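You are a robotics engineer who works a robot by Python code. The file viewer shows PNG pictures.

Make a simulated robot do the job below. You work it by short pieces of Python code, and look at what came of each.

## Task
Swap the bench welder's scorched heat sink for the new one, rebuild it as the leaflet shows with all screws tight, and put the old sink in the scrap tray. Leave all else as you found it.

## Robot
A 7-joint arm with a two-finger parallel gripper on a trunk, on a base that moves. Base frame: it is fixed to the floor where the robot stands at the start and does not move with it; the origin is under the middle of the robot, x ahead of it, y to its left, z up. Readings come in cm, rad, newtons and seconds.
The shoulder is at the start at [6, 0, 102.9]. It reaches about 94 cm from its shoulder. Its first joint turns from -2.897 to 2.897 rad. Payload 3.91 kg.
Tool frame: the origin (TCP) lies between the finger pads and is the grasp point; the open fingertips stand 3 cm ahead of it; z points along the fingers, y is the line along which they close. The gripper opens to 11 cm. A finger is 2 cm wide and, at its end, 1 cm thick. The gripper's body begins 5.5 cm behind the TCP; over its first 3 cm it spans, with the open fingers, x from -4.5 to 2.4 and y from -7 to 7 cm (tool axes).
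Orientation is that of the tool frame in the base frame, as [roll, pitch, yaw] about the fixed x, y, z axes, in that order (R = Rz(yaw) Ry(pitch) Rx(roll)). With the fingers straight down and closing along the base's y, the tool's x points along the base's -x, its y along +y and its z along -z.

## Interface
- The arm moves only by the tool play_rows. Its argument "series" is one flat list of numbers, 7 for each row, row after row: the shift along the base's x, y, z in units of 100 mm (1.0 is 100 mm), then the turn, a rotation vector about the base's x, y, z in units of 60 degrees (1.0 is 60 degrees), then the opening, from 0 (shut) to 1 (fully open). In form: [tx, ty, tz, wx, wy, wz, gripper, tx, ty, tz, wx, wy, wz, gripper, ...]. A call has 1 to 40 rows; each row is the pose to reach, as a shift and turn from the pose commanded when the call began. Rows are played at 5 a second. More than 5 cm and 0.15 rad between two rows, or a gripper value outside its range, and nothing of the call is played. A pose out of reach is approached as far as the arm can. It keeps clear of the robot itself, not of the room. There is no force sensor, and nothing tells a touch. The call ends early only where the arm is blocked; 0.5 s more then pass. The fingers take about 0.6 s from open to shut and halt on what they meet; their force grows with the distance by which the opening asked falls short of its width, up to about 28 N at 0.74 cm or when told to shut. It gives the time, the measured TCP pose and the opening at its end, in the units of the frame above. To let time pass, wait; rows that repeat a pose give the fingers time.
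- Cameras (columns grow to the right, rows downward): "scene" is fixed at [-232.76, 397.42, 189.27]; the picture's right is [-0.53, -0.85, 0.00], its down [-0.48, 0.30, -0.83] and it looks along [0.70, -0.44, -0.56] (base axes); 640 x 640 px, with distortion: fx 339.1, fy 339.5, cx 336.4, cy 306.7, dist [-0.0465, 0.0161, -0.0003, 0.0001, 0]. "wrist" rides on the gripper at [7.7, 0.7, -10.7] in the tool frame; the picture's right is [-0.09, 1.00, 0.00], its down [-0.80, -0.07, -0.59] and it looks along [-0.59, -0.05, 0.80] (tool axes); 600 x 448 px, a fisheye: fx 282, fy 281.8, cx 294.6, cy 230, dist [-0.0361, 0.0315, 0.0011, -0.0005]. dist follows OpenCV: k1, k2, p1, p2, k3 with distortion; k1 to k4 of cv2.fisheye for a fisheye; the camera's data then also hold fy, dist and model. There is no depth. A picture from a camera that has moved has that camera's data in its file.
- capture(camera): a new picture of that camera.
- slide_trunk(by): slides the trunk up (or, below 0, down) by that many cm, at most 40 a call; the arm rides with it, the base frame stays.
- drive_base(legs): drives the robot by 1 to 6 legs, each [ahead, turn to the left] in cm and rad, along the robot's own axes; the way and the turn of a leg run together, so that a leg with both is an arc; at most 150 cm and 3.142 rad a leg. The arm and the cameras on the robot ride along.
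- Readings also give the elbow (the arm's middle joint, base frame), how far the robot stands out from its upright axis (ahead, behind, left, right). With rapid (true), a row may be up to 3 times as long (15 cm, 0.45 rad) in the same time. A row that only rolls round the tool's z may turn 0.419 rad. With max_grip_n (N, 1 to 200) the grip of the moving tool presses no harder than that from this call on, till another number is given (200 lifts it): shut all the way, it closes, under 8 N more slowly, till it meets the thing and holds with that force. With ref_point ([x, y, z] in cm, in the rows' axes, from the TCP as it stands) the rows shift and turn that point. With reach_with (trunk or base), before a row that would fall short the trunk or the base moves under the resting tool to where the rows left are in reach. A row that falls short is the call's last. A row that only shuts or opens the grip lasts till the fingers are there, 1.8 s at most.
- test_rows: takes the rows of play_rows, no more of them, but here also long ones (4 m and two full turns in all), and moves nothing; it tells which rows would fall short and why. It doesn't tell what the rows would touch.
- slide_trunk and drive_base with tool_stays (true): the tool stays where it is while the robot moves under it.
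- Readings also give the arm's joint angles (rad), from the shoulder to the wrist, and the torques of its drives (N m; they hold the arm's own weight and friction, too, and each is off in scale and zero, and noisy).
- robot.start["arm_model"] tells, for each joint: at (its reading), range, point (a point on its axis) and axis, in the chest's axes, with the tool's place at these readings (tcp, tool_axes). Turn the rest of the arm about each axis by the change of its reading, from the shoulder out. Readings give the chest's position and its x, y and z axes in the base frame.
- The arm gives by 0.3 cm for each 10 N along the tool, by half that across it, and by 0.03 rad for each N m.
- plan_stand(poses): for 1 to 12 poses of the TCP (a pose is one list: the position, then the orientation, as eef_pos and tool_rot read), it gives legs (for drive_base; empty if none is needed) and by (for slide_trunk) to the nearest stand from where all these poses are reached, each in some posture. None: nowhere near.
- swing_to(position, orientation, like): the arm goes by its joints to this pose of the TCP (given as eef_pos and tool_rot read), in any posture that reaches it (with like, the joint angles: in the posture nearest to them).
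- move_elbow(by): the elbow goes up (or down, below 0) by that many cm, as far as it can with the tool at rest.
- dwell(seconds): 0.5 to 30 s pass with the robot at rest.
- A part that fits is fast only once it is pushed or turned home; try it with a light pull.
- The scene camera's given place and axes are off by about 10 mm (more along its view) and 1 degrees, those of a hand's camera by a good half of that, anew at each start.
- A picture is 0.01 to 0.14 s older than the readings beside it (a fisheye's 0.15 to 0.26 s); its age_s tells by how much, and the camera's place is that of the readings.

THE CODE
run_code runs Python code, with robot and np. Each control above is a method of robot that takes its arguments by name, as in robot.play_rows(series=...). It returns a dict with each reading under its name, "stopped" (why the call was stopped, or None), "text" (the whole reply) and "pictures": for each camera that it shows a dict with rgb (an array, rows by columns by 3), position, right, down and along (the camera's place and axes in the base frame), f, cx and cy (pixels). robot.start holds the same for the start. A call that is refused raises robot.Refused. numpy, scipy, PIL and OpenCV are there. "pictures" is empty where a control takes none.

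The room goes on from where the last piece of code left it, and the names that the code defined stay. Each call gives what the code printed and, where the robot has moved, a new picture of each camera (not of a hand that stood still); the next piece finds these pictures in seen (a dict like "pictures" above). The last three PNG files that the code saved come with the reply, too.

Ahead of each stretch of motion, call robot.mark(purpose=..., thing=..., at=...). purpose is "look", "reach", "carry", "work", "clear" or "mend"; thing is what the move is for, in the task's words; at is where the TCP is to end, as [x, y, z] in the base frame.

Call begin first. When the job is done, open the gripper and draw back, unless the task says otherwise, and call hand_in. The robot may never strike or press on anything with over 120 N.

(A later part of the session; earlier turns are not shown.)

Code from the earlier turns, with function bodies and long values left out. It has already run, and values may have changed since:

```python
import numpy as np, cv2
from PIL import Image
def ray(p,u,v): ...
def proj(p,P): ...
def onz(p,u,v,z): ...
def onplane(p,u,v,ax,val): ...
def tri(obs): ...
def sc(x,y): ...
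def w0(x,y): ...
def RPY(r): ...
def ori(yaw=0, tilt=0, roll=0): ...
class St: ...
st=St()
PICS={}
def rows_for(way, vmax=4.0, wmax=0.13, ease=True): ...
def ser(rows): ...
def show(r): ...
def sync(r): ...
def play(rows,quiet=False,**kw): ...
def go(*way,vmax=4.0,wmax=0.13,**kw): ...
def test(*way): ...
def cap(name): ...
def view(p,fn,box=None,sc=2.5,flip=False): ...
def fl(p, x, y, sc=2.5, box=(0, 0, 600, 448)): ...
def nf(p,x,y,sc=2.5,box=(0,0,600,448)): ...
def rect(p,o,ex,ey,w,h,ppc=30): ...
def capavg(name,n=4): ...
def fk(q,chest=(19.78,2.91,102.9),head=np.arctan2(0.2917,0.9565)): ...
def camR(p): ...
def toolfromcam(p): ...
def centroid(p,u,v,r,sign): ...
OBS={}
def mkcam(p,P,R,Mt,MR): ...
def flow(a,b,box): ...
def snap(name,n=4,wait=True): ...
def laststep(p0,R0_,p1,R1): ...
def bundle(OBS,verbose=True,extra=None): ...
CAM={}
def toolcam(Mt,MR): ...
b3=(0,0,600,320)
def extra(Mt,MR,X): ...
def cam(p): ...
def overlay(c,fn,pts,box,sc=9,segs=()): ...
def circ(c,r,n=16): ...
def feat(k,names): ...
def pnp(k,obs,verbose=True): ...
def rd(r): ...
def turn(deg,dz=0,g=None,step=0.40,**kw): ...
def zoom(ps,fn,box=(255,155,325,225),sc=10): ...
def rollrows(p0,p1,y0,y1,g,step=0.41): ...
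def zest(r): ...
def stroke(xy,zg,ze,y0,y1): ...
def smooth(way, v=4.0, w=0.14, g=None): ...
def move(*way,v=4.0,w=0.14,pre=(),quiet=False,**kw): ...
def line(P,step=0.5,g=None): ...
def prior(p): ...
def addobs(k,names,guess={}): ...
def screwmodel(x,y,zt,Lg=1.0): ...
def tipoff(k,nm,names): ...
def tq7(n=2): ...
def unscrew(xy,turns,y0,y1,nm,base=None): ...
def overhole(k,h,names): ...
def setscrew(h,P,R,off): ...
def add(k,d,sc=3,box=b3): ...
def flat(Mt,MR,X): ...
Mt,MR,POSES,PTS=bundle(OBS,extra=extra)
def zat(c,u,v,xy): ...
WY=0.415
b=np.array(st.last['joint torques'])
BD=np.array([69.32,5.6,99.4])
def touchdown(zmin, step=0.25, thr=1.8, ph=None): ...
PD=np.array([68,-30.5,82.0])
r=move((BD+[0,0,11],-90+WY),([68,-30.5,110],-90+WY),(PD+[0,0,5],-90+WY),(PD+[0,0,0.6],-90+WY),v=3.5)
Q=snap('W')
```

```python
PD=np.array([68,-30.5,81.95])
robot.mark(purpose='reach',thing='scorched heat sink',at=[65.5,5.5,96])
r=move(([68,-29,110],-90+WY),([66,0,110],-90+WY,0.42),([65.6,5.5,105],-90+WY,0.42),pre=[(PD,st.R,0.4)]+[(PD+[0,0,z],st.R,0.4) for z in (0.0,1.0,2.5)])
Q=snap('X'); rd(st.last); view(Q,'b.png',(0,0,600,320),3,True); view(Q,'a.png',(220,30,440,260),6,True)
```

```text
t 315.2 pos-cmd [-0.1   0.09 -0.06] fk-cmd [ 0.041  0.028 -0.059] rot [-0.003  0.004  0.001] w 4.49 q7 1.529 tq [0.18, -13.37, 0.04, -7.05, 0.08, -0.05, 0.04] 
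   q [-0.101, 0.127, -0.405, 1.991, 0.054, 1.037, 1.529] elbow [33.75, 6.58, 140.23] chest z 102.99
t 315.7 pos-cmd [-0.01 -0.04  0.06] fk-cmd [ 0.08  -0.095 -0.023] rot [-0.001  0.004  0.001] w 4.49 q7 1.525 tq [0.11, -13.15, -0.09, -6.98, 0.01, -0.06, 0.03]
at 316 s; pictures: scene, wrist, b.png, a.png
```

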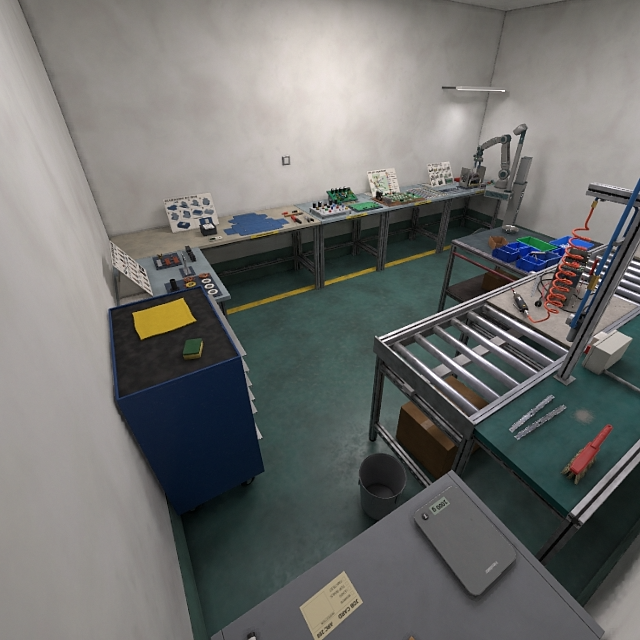

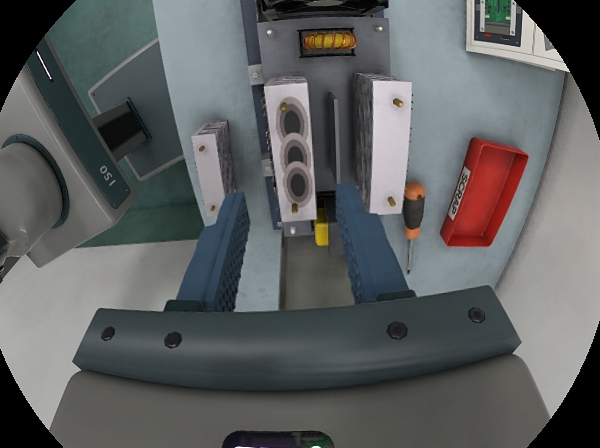

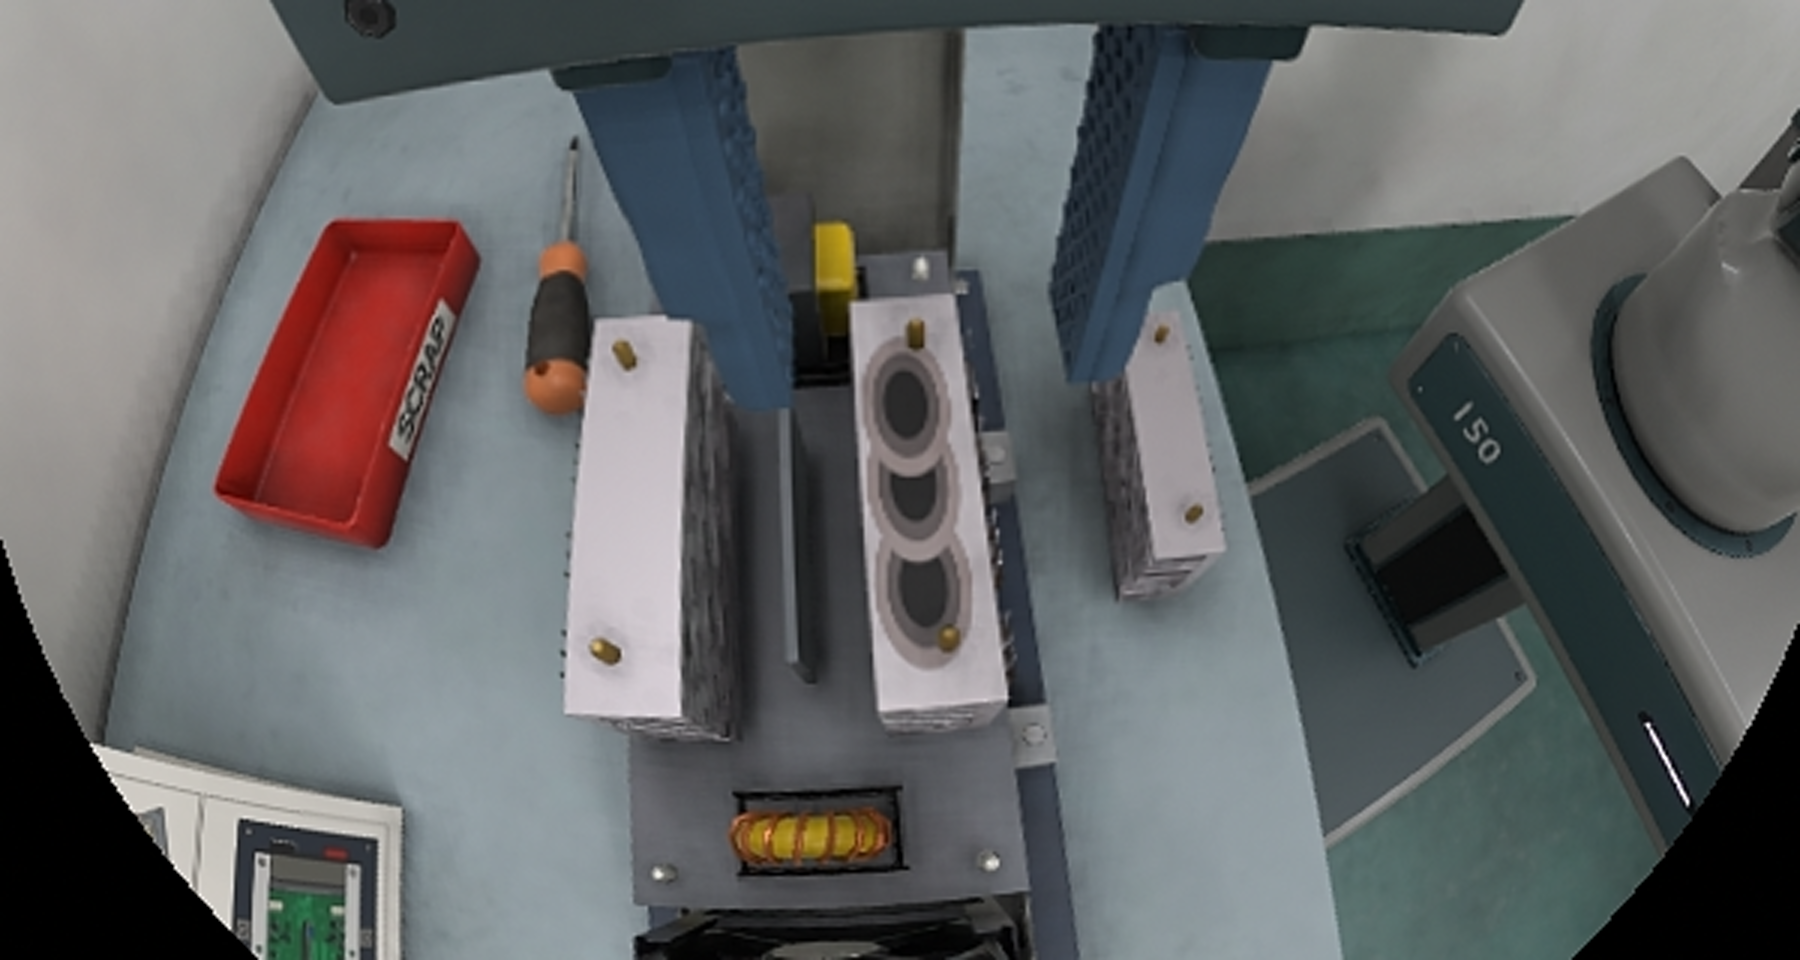

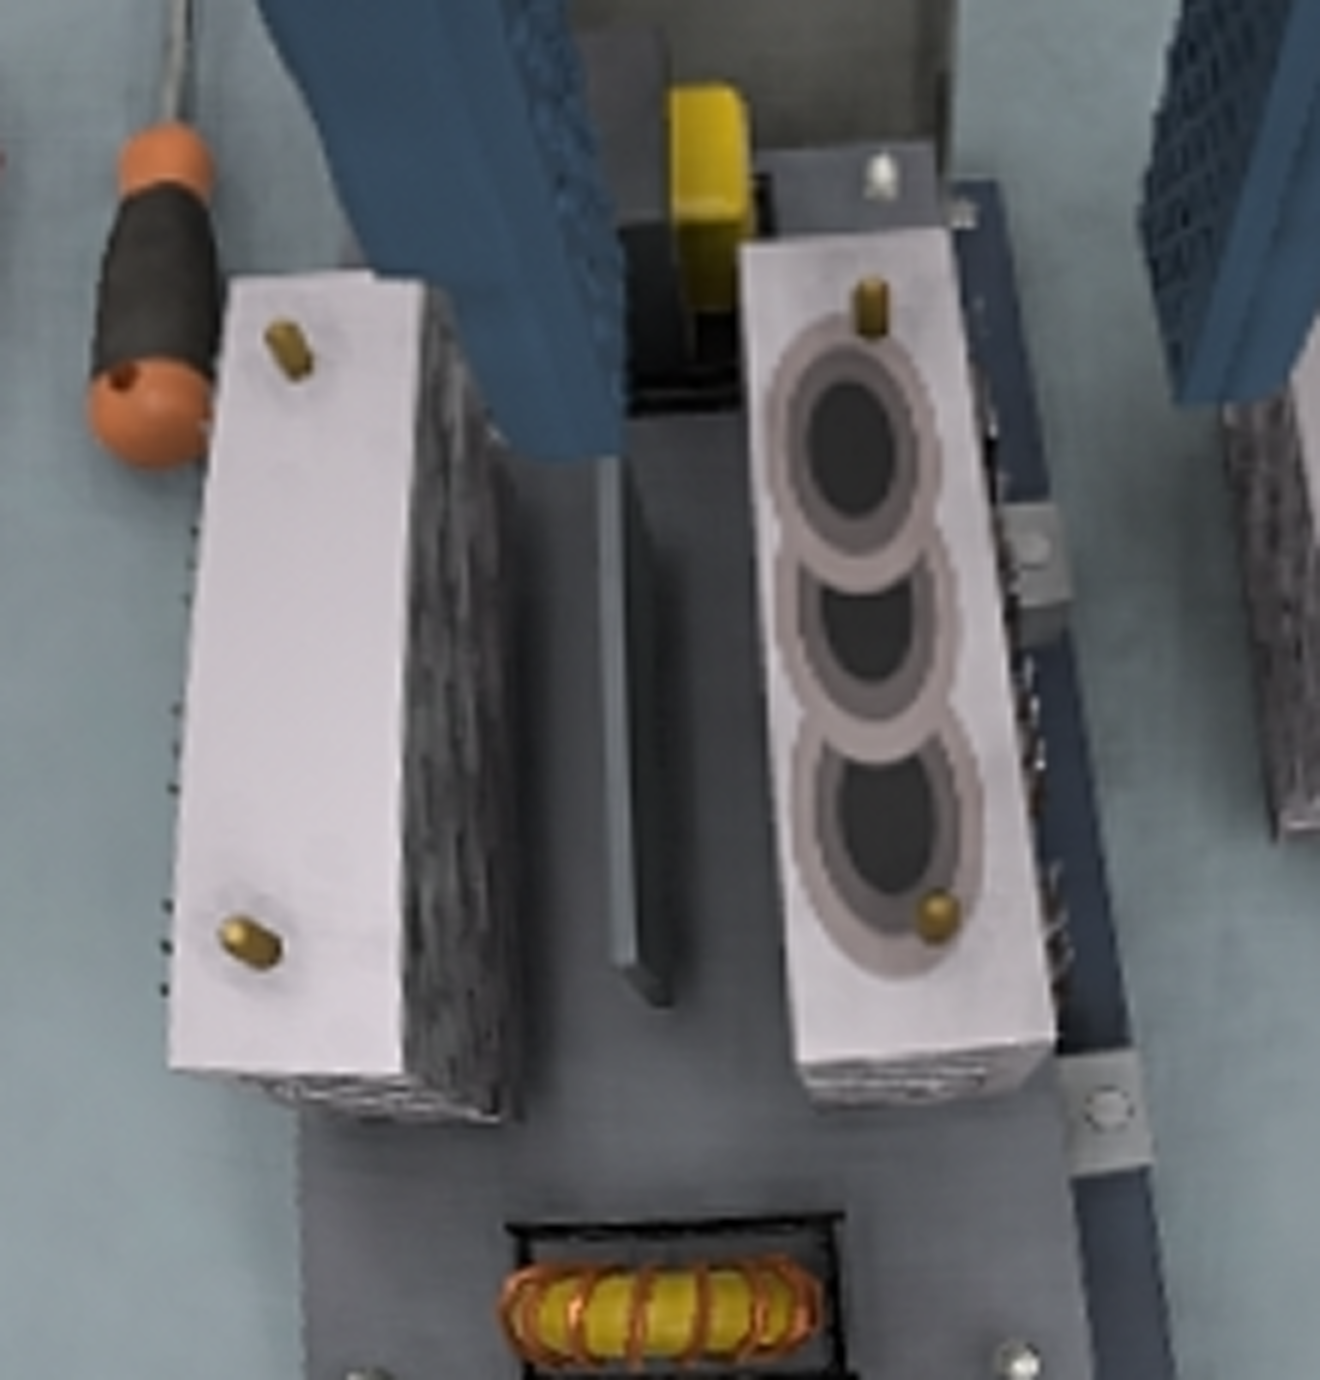

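```python
bX=(220,30,440,260)
for k in ('V1','V2','V3','X'): CAM[k]=cam(PICS[k])
cX=CAM['X']
old=np.array([onz(*fl(cX,*xy,6,bX),95.32) for xy in ((740,243),(948,229),(1056,1040),(797,1063))]);print('old',old,old.mean(0))
rear=np.array([onz(*fl(cX,*xy,6,bX),95.32) for xy in ((230,279),(420,281),(401,1072),(169,1067))]);print('rear',rear,rear.mean(0))
print('studs',[onz(*fl(cX,*xy,6,bX),95.32) for xy in ((872,325),(936,925),(298,365),(262,950))])
f3=lambda k,x,y: fl(CAM[k],x,y,3,b3)
fA=lambda x,y: fl(CAM['A'],x,y,12,(110,55,230,115))
new=[tri([f3('V',1197,282),f3('V2',1229,225),fA(1132,217)]),tri([f3('V',1257,279),f3('V2',1291,222),fA(1150,405)]),tri([f3('V',1316,514),f3('V2',1368,474),f3('X',1225,551),fA(412,432)]),tri([f3('V',1251,518),f3('V2',1298,484),f3('X',1154,557),fA(412,232)])]
print('new',new); NEW=np.array([n[0] for n in new]); print(NEW.mean(0))
tray=[tri([f3('V',*a),f3('X',*b_),f3('T2',*c),f3('E',*d)]) for a,b_,c,d in (((370,199),(330,221),(451,204),(873,46)),((514,197),(458,221),(609,203),(974,102)),((412,508),(354,526),(522,524),(797,252)),((255,478),(215,490),(344,490),(694,176)))]
print('tray',tray)
print('shelf pins',tri([f3('X',921,263),fl(CAM['R'],1013,583,3,b3)]))
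```

```text
old [[67.191 -0.267 95.32 ]
 [64.318 -0.251 95.32 ]
 [64.259 10.761 95.32 ]
 [67.127 10.754 95.32 ]] [65.724  5.249 95.32 ]
rear [[74.571 -0.231 95.32 ]
 [71.689  0.006 95.32 ]
 [71.607 10.751 95.32 ]
 [74.464 10.806 95.32 ]] [73.083  5.333 95.32 ]
studs [array([65.494,  1.203, 95.32 ]), array([65.451,  9.256, 95.32 ]), array([73.364,  1.261, 95.32 ]), array([73.317,  9.31 , 95.32 ])]
new [(array([56.45, -5.7 , 84.82]), [0.09, 0.08, 0.07]), (array([53.61, -5.57, 84.83]), [0.06, 0.06, 0.01]), (array([54.21,  5.31, 84.75]), [0.13, 0.14, 0.07, 0.08]), (array([57.06,  5.13, 84.87]), [0.05, 0.05, 0.07, 0.11])]
[55.333 -0.208 84.817]
tray [(array([100.71, -18.22,  81.28]), [0.13, 0.15, 0.16, 0.21]), (array([ 90.04, -16.67,  81.63]), [0.16, 0.2, 0.06, 0.05]), (array([92.06,  1.5 , 81.55]), [0.14, 0.13, 0.2, 0.16]), (array([103.02,   0.02,  81.12]), [0.1, 0.21, 0.16, 0.27])]
shelf pins (array([64.74, -5.91, 89.24]), [0.02, 0.02])
at 316 s; pictures: none, as the robot has not moved
```

```python
for xy in ((640,425),(640,455),(640,475),(620,500),(600,535),(580,550)): print(xy,onplane(*fA(*xy),0,53.9))
bA=(60,50,320,280)
for xy in ((640,580),(635,595),(630,615),(622,650),(615,678)): print(xy,onplane(*fl(CAM['A'],*xy,5,bA),0,64.29))
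OBS['nL']['V']=f3('V',1289,476)[1:];OBS['nR']['V']=f3('V',1246,302)[1:]
print(tri([f3('V',1289,476),f3('V2',1338,434),f3('T',1125,539),f3('T2',1390,463)]),tri([f3('V',1246,302),f3('V2',1281,244),f3('T2',1342,304)]))
for nm,X,xy in (('nL',PTS['nL'],(1194,513)),('nR',PTS['nR'],(1161,333)),('lc',PTS['lc'],(402,806))): print(nm,proj(cX,X),f3('X',*xy)[1:])
test(([66,5,115],ori(-90)),([90,-5,112],ori(-96)),([94.7,-7,87],ori(-96.7)))
Image.fromarray(rect(CAM['A'],[64.29,13,96],[0,-1,0],[0,0,-1],15,9,70)).save('a.png')
```

```text
(640, 425) [53.9    2.462 85.507]
(640, 455) [53.9    1.849 83.831]
(640, 475) [53.9    1.414 82.643]
(620, 500) [53.9    1.185 81.174]
(600, 535) [53.9    0.692 78.916]
(580, 550) [53.9    0.674 77.949]
(640, 580) [64.29   6.684 94.439]
(635, 595) [64.29   6.609 93.616]
(630, 615) [64.29   6.45  92.473]
(622, 650) [64.29   6.119 90.335]
(615, 678) [64.29   5.847 88.484]
(array([55.25,  3.8 , 85.24]), [0.04, 0.11, 0.01, 0.07]) (array([55.05, -3.89, 85.69]), [0.05, 0.08, 0.07])
nL [[201.086 147.116]] (201.33333333333331, 148.33333333333334)
nR [[212.657 206.913]] (212.33333333333331, 208.33333333333331)
lc [[464.281  49.377]] (465.33333333333337, 50.666666666666686)
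every row is in reach
at 316 s; pictures: scene, wrist, a.png
```

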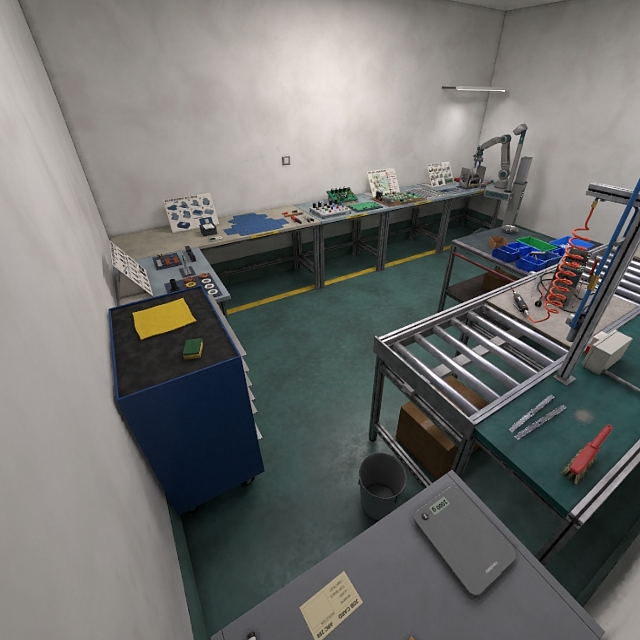

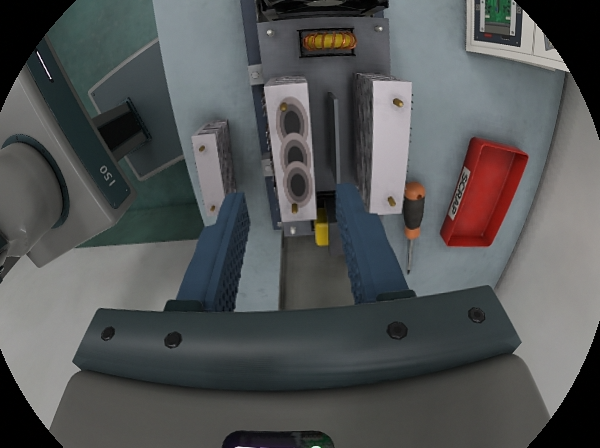

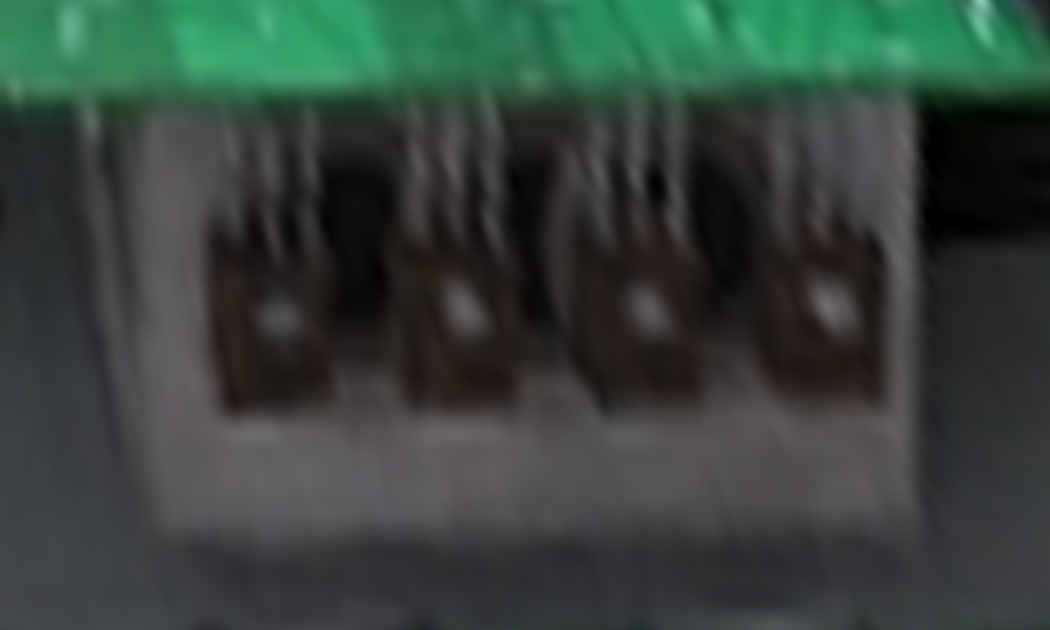

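```python
SK=np.array([65.72,5.42,96.55])
r=move((SK+[0,0,3],-90+WY,0.42),(SK,-90+WY,0.42),v=2.5)
r=play([(st.p.copy(),st.R,0.0)],quiet=True); rd(r)
Q=snap('X1'); rd(st.last); b=np.array(st.last['joint torques'])
robot.mark(purpose='carry',thing='scorched heat sink, to the scrap tray',at=[94.7,-7,86.4])
r=play(line(SK+[0,0,0.45],0.2),quiet=True); rd(r); d=np.array(r['joint torques'])-b; print(d)
if d[1]>-4:
    r=play(line(SK+[0,0,1.5],0.3),quiet=True); rd(r)
Q=snap('X2'); view(PICS['X1'],'a.png',(0,0,600,320),3,True); view(Q,'b.png',(0,0,600,320),3,True)
```

```text
t 317.2 pos-cmd [-0.03  0.15  0.09] fk-cmd [ 0.006  0.063 -0.07 ] rot [-0.001  0.004  0.001] w 4.49 q7 1.456 tq [-0.5, -15.27, -0.29, -5.73, -0.13, -0.1, 0.09] 
   q [-0.068, 0.257, -0.389, 2.108, 0.133, 0.803, 1.456] elbow [37.81, 8.24, 138.7] chest z 102.99
t 317.7 pos-cmd [-0.01  0.15  0.09] fk-cmd [ 0.005  0.143 -0.07 ] rot [-0.001  0.004  0.001] w 2.86 q7 1.456 tq [0.06, -14.09, -0.3, -6.07, 0.1, 0.01, 0.04] 
t 318.2 pos-cmd [-0.01  0.15  0.09] fk-cmd [ 0.005  0.143 -0.07 ] rot [-0.001  0.004  0.001] w 2.86 q7 1.457 tq [0.14, -15.09, -0.28, -5.6, 0.09, -0.08, -0.04] 
t 319.1 pos-cmd [-0.07  0.03  0.  ] fk-cmd [-0.031  0.087 -0.089] rot [-0.001  0.002  0.002] w 2.86 q7 1.461 tq [-0.31, -16.16, -0.74, -6.91, -0.02, -0.02, 0.07] 
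[-0.45 -1.07 -0.46 -1.31 -0.11  0.06  0.11]
t 320.3 pos-cmd [0.03 0.07 0.16] fk-cmd [ 0.041 -0.026  0.047] rot [-0.001  0.002  0.001] w 2.86 q7 1.471 tq [-0.24, -15.34, -0.23, -7.23, -0.02, -0.01, 0.05]
at 321 s; pictures: scene, wrist, a.png, b.png
```

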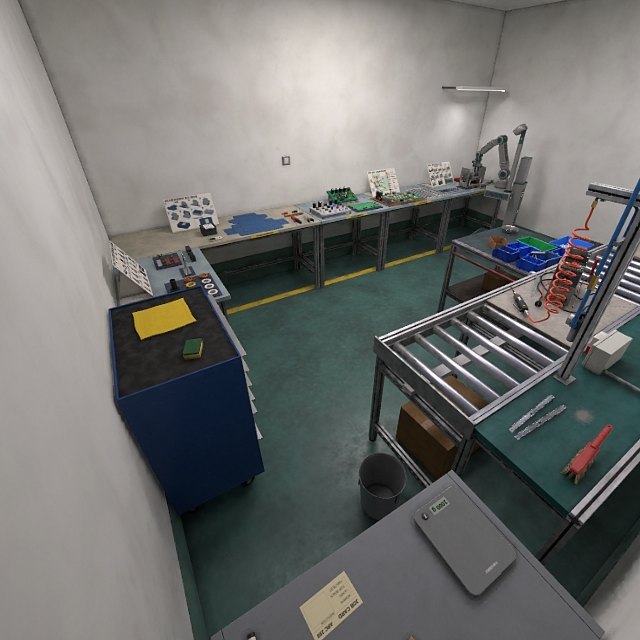

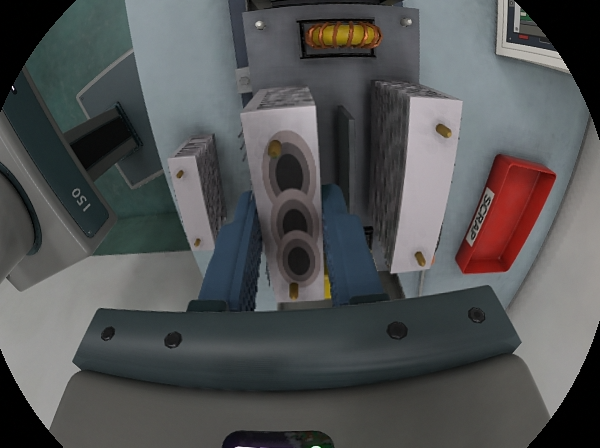

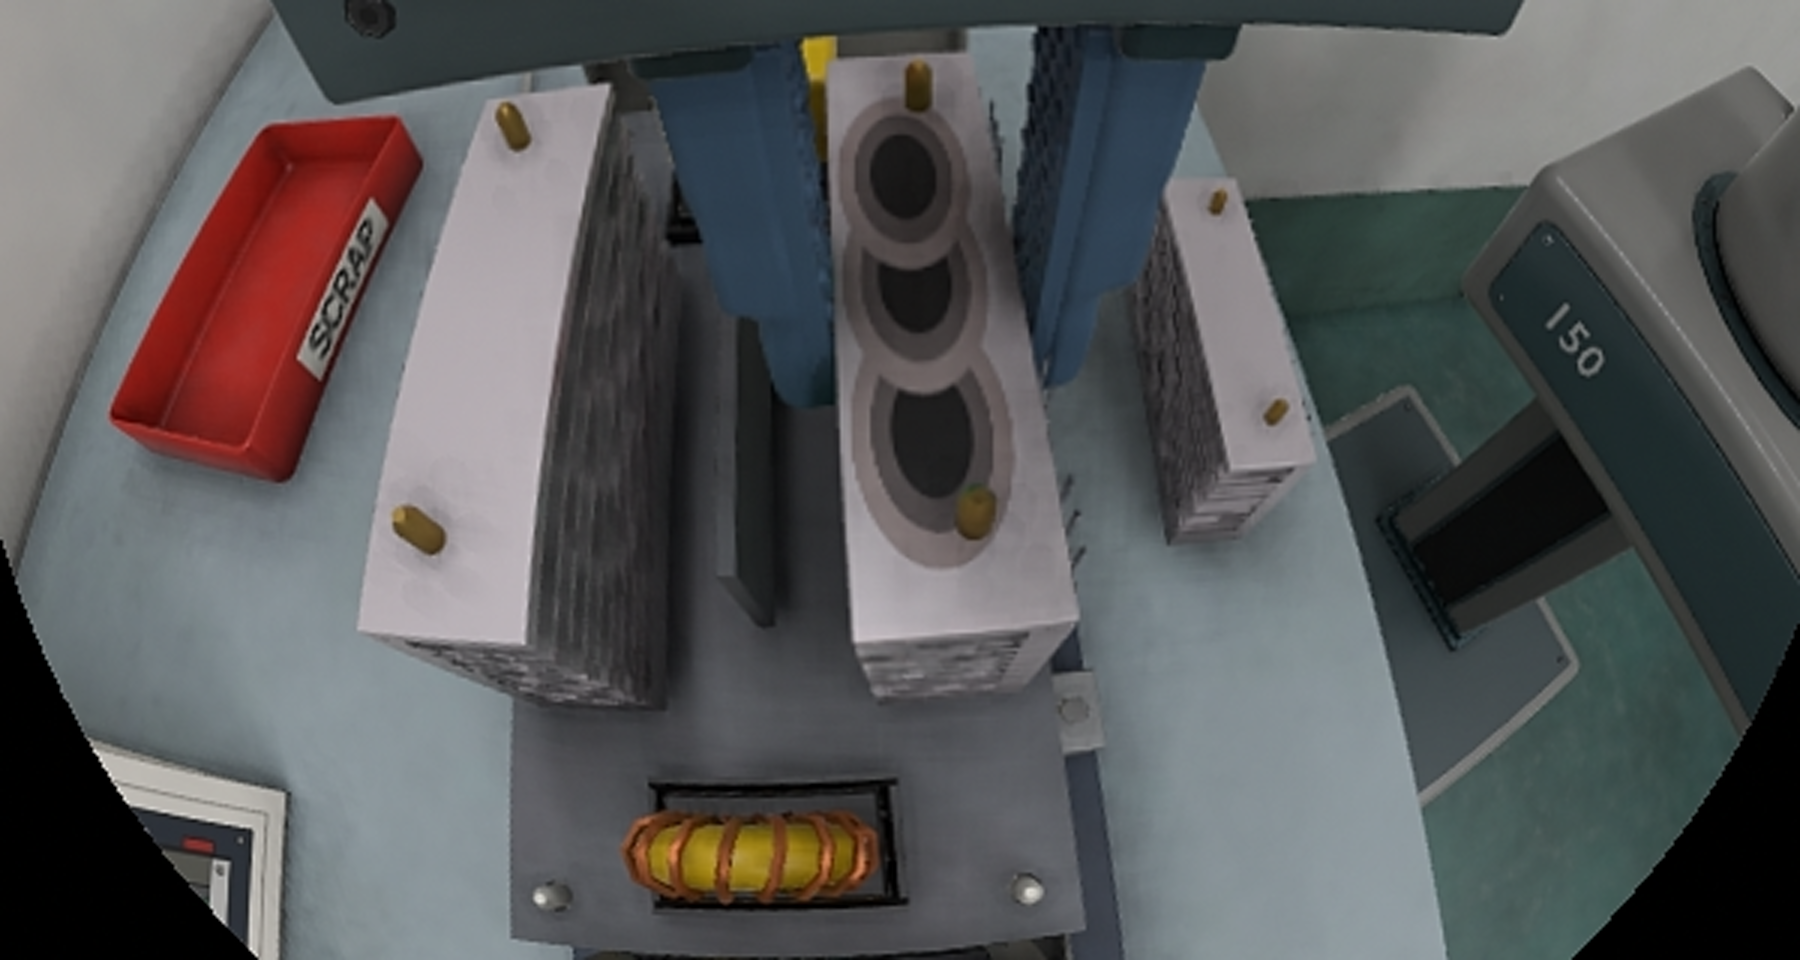

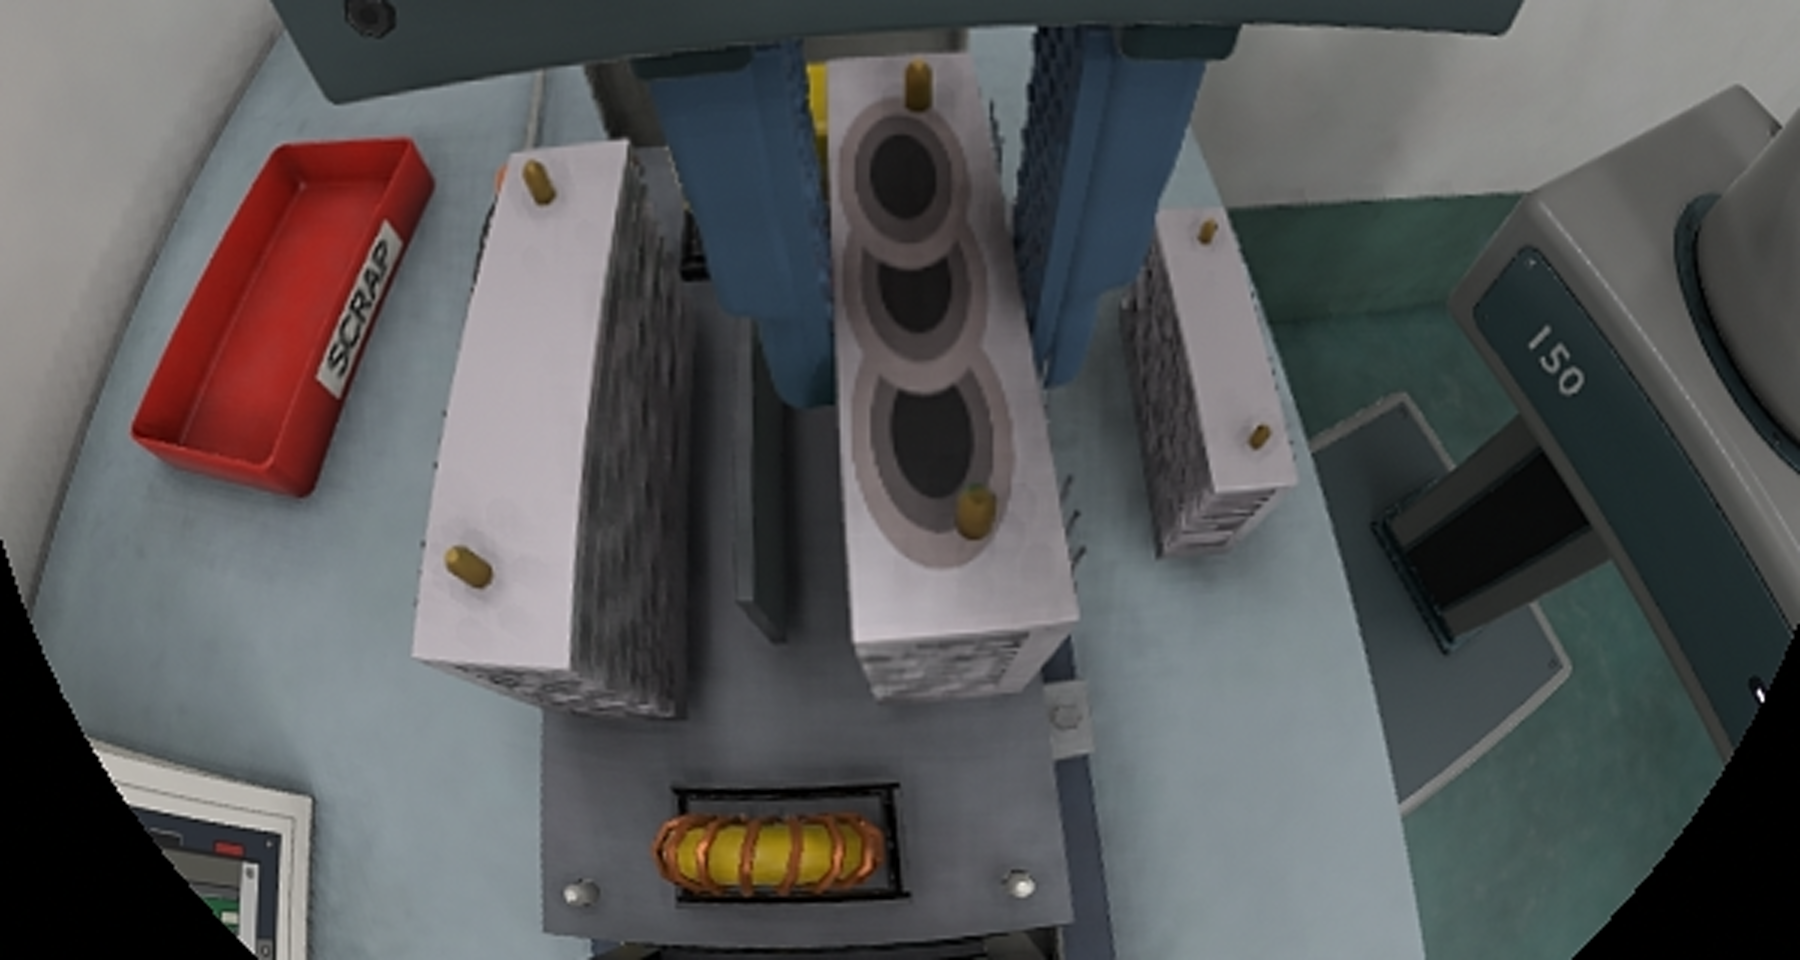

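```python
TR=np.array([95.0,-7.3,86.2])
r=move((SK+[0,0,15.5],-90+WY),([88,-4,112],-94),(TR+[-0.5,0,9],-96.7),(TR+[0,0,4.5],-96.7),v=3.5)
Q=snap('Y'); view(Q,'b.png',(0,0,600,320),3,True)
```

```text
t 325.0 pos-cmd [-0.01 -0.04  0.05] fk-cmd [-0.003  0.031  0.119] rot [-0.001  0.002  0.001] w 2.86 q7 1.391 tq [-0.2, -34.8, -1.24, -7.76, 0.0, 0.01, 0.03] 
   q [0.342, 1.129, -0.374, 0.716, 0.346, 1.339, 1.391] elbow [61.22, 1.76, 115.61] chest z 102.99
at 325 s; pictures: scene, wrist, b.png
```

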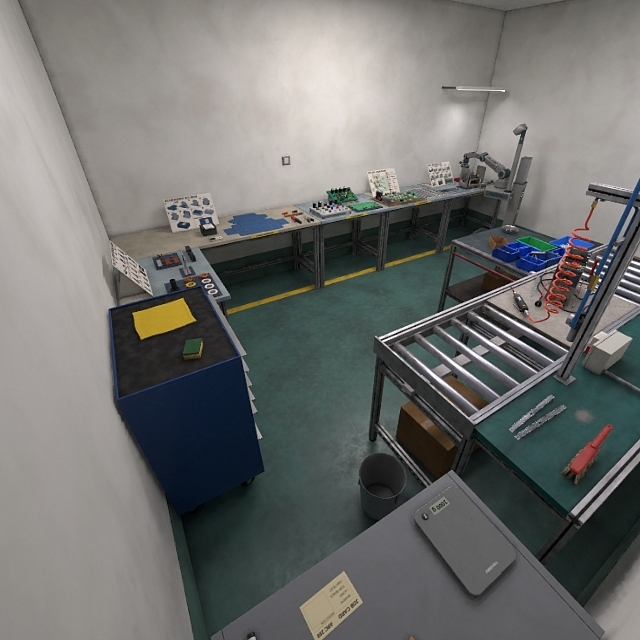

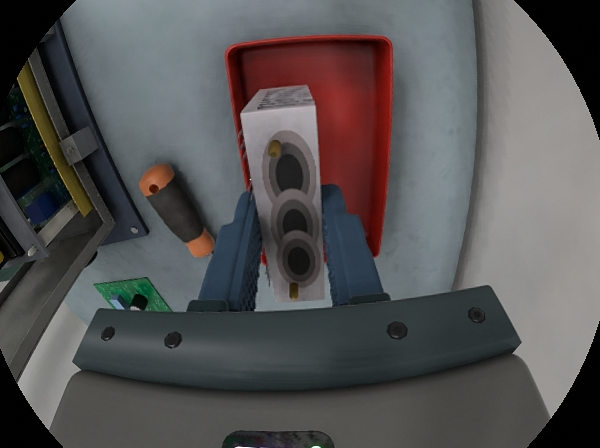

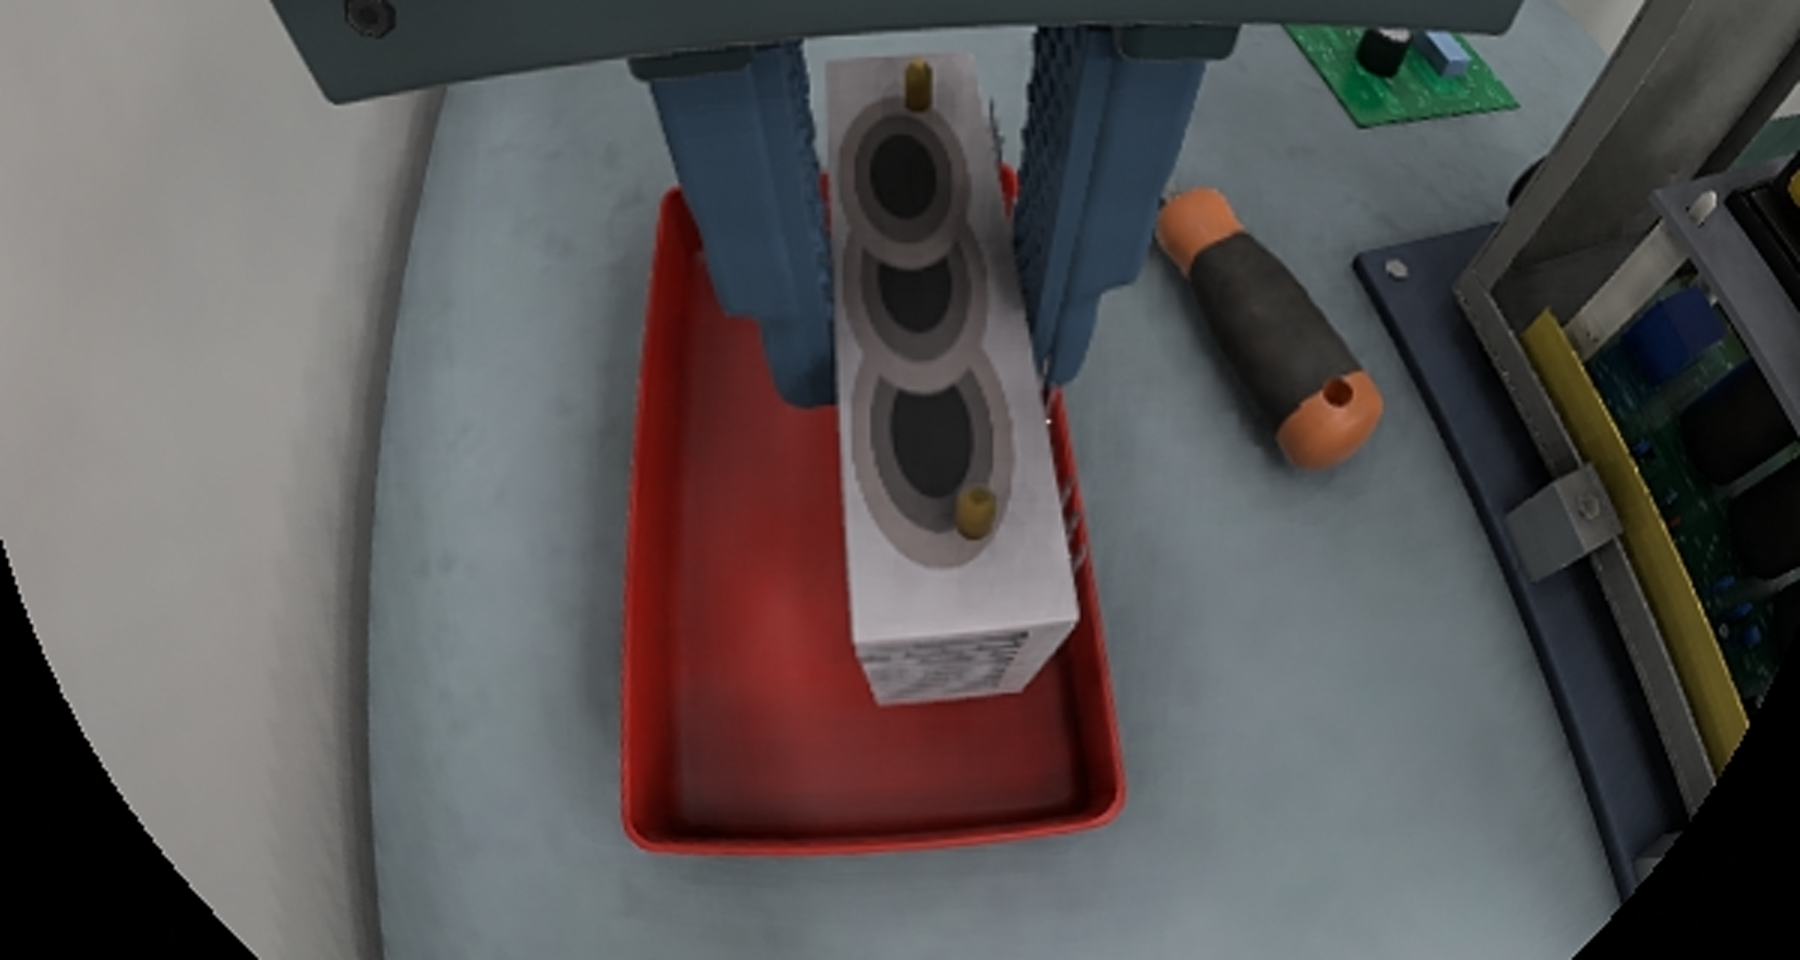

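```python
r=move((TR+[0,0,0.5],-96.7),v=2)
ok=touchdown(85.6,0.3)
if ok:
    NS=np.array([55.33,-0.2,86.05]);NY=-93.2
    p0=st.p+[0,0,0.15]
    robot.mark(purpose='reach',thing='new heat sink',at=list(NS))
    r=move(([92,-6,109],-95),([57,0,109],NY),(NS+[0,0,5],NY),pre=[(p0,st.R,0.42)]+[(p0+[0,0,z],st.R,0.42) for z in (0.0,1.5,4)])
    Q=snap('Z'); view(Q,'b.png',(0,0,600,320),3,True)
```

```text
t 326.6 pos-cmd [-0.07  0.06  0.13] fk-cmd [-0.034 -0.021  0.004] rot [0.    0.002 0.001] w 2.86 q7 1.382 tq [-0.59, -34.77, -1.65, -7.67, 0.0, -0.16, 0.06] 
   q [0.34, 1.169, -0.365, 0.754, 0.351, 1.264, 1.382] elbow [61.74, 1.71, 114.31] chest z 103.01
z 86.4 dz 0.07 dtq [ 0.48 -0.09]
z 86.1 dz 0.27 dtq [4.08 1.39]
t 333.0 pos-cmd [-0.02  0.11  0.05] fk-cmd [ 0.023 -0.021  0.088] rot [ 0.001  0.003 -0.005] w 4.65 q7 1.326 tq [-0.39, -11.12, -0.19, -4.41, -0.1, -0.02, 0.11] 
   q [0.012, 0.162, -0.473, 2.464, 0.143, 0.538, 1.326] elbow [34.93, 5.38, 139.73] chest z 102.97
at 334 s; pictures: scene, wrist, b.png
```

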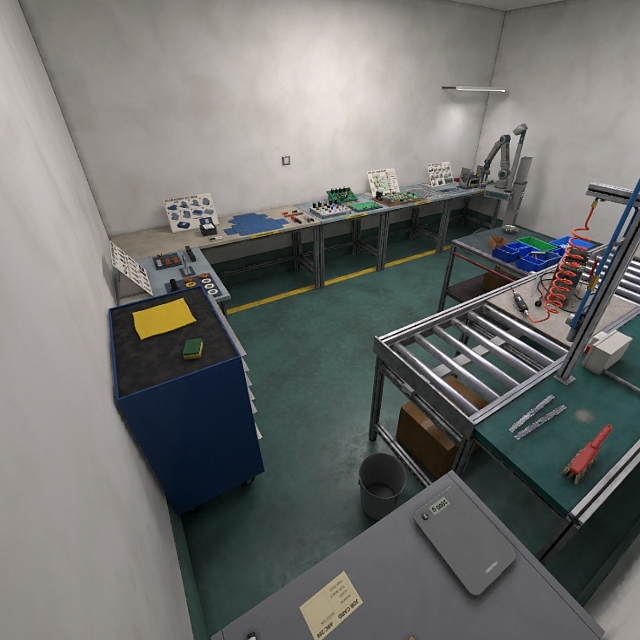

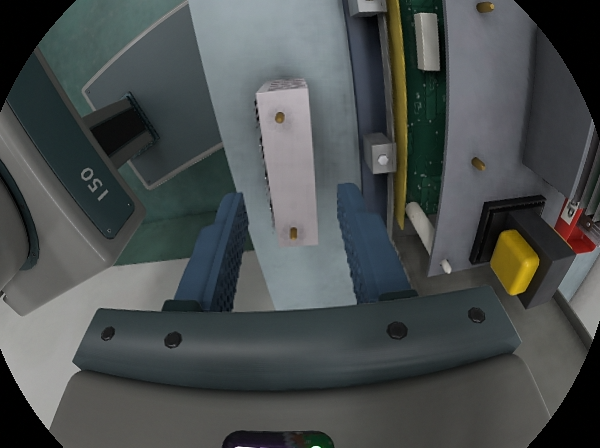

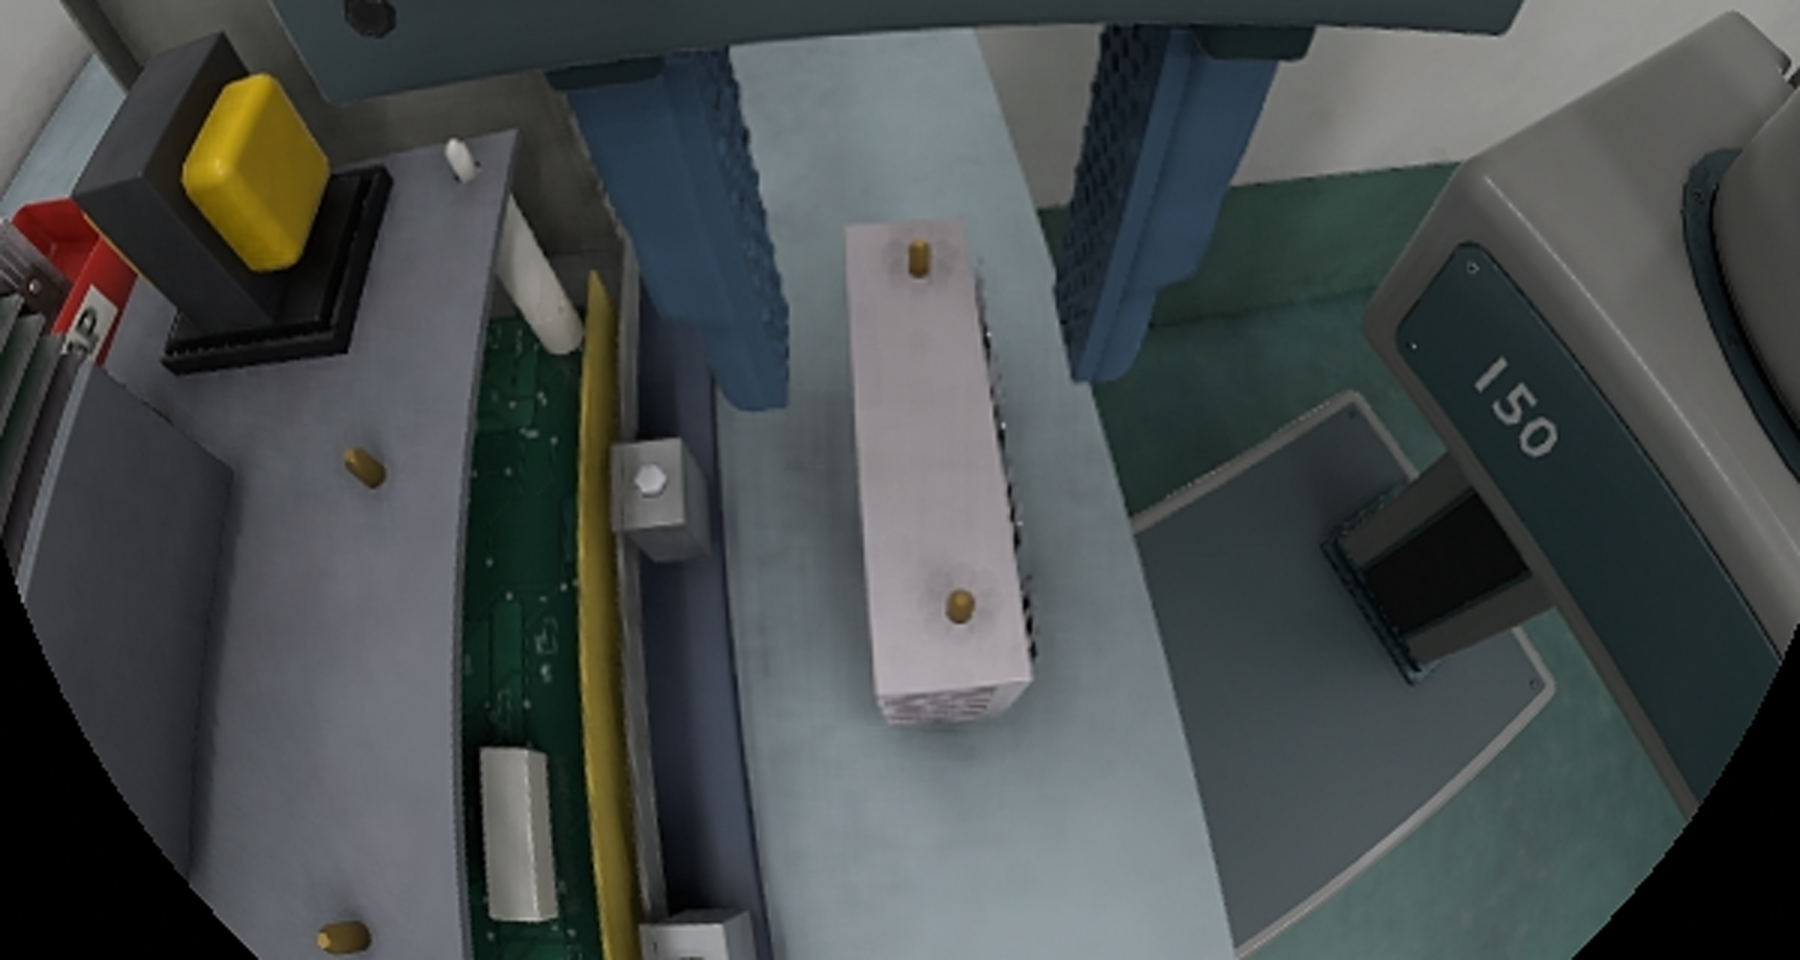

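```python
CAM['Z']=cam(PICS['Z'])
nz=np.array([onz(*f3('Z',*xy),84.82) for xy in ((846,226),(963,220),(1031,678),(876,693))]);print(nz,nz.mean(0))
d=(nz[2]+nz[3]-nz[0]-nz[1]);yw=-np.degrees(np.arctan2(d[0],d[1]));print('yaw',yw,'pins',onz(*f3('Z',373,478),88.42),onz(*f3('Z',358,936),88.42))
NS=np.array([*(nz.mean(0)[:2]+[0,0.08]),86.0]);NY=-90+yw
r=move((NS,NY,0.42),v=2.0)
r=play([(st.p.copy(),st.R,0.0)],quiet=True); rd(r)
Q=snap('Z1'); rd(st.last)
def blend(a,b_,fn,box,sc):
    im=np.dstack([a['rgb'].mean(2)*1.3,b_['rgb'].mean(2)*1.3,b_['rgb'].mean(2)*1.3]).clip(0,255).astype(np.uint8)
    view(dict(rgb=im),fn,box,sc,True)
blend(PICS['X1'],Q,'a.png',(200,70,380,320),5)
```

```text
[[56.368 -5.87  84.82 ]
 [53.526 -5.612 84.82 ]
 [54.203  5.269 84.82 ]
 [57.062  5.081 84.82 ]] [55.29  -0.283 84.82 ]
yaw -3.591372041809215 pins [65.613  1.39  88.42 ] [65.494  9.368 88.42 ]
t 334.7 pos-cmd [-0.05   0.003  0.05 ] fk-cmd [0.055 0.043 0.071] rot [0.001 0.003 0.004] w 4.65 q7 1.161 tq [0.05, -13.83, -0.34, -3.11, 0.08, -0.09, 0.06] 
   q [0.11, 0.314, -0.377, 2.494, 0.314, 0.374, 1.161] elbow [40.51, 6.21, 137.98] chest z 102.97
t 335.6 pos-cmd [-0.08   0.003  0.13 ] fk-cmd [0.003 0.057 0.059] rot [0.001 0.001 0.004] w 2.84 q7 1.159 tq [0.03, -12.68, 0.07, -3.62, 0.11, 0.02, 0.06] 
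t 336.1 pos-cmd [-0.07   0.003  0.13 ] fk-cmd [-0.034  0.075  0.059] rot [0.001 0.001 0.004] w 2.84 q7 1.159 tq [0.02, -13.48, -0.2, -3.15, 0.08, -0.17, 0.04]
at 336 s; pictures: scene, wrist, a.png
```

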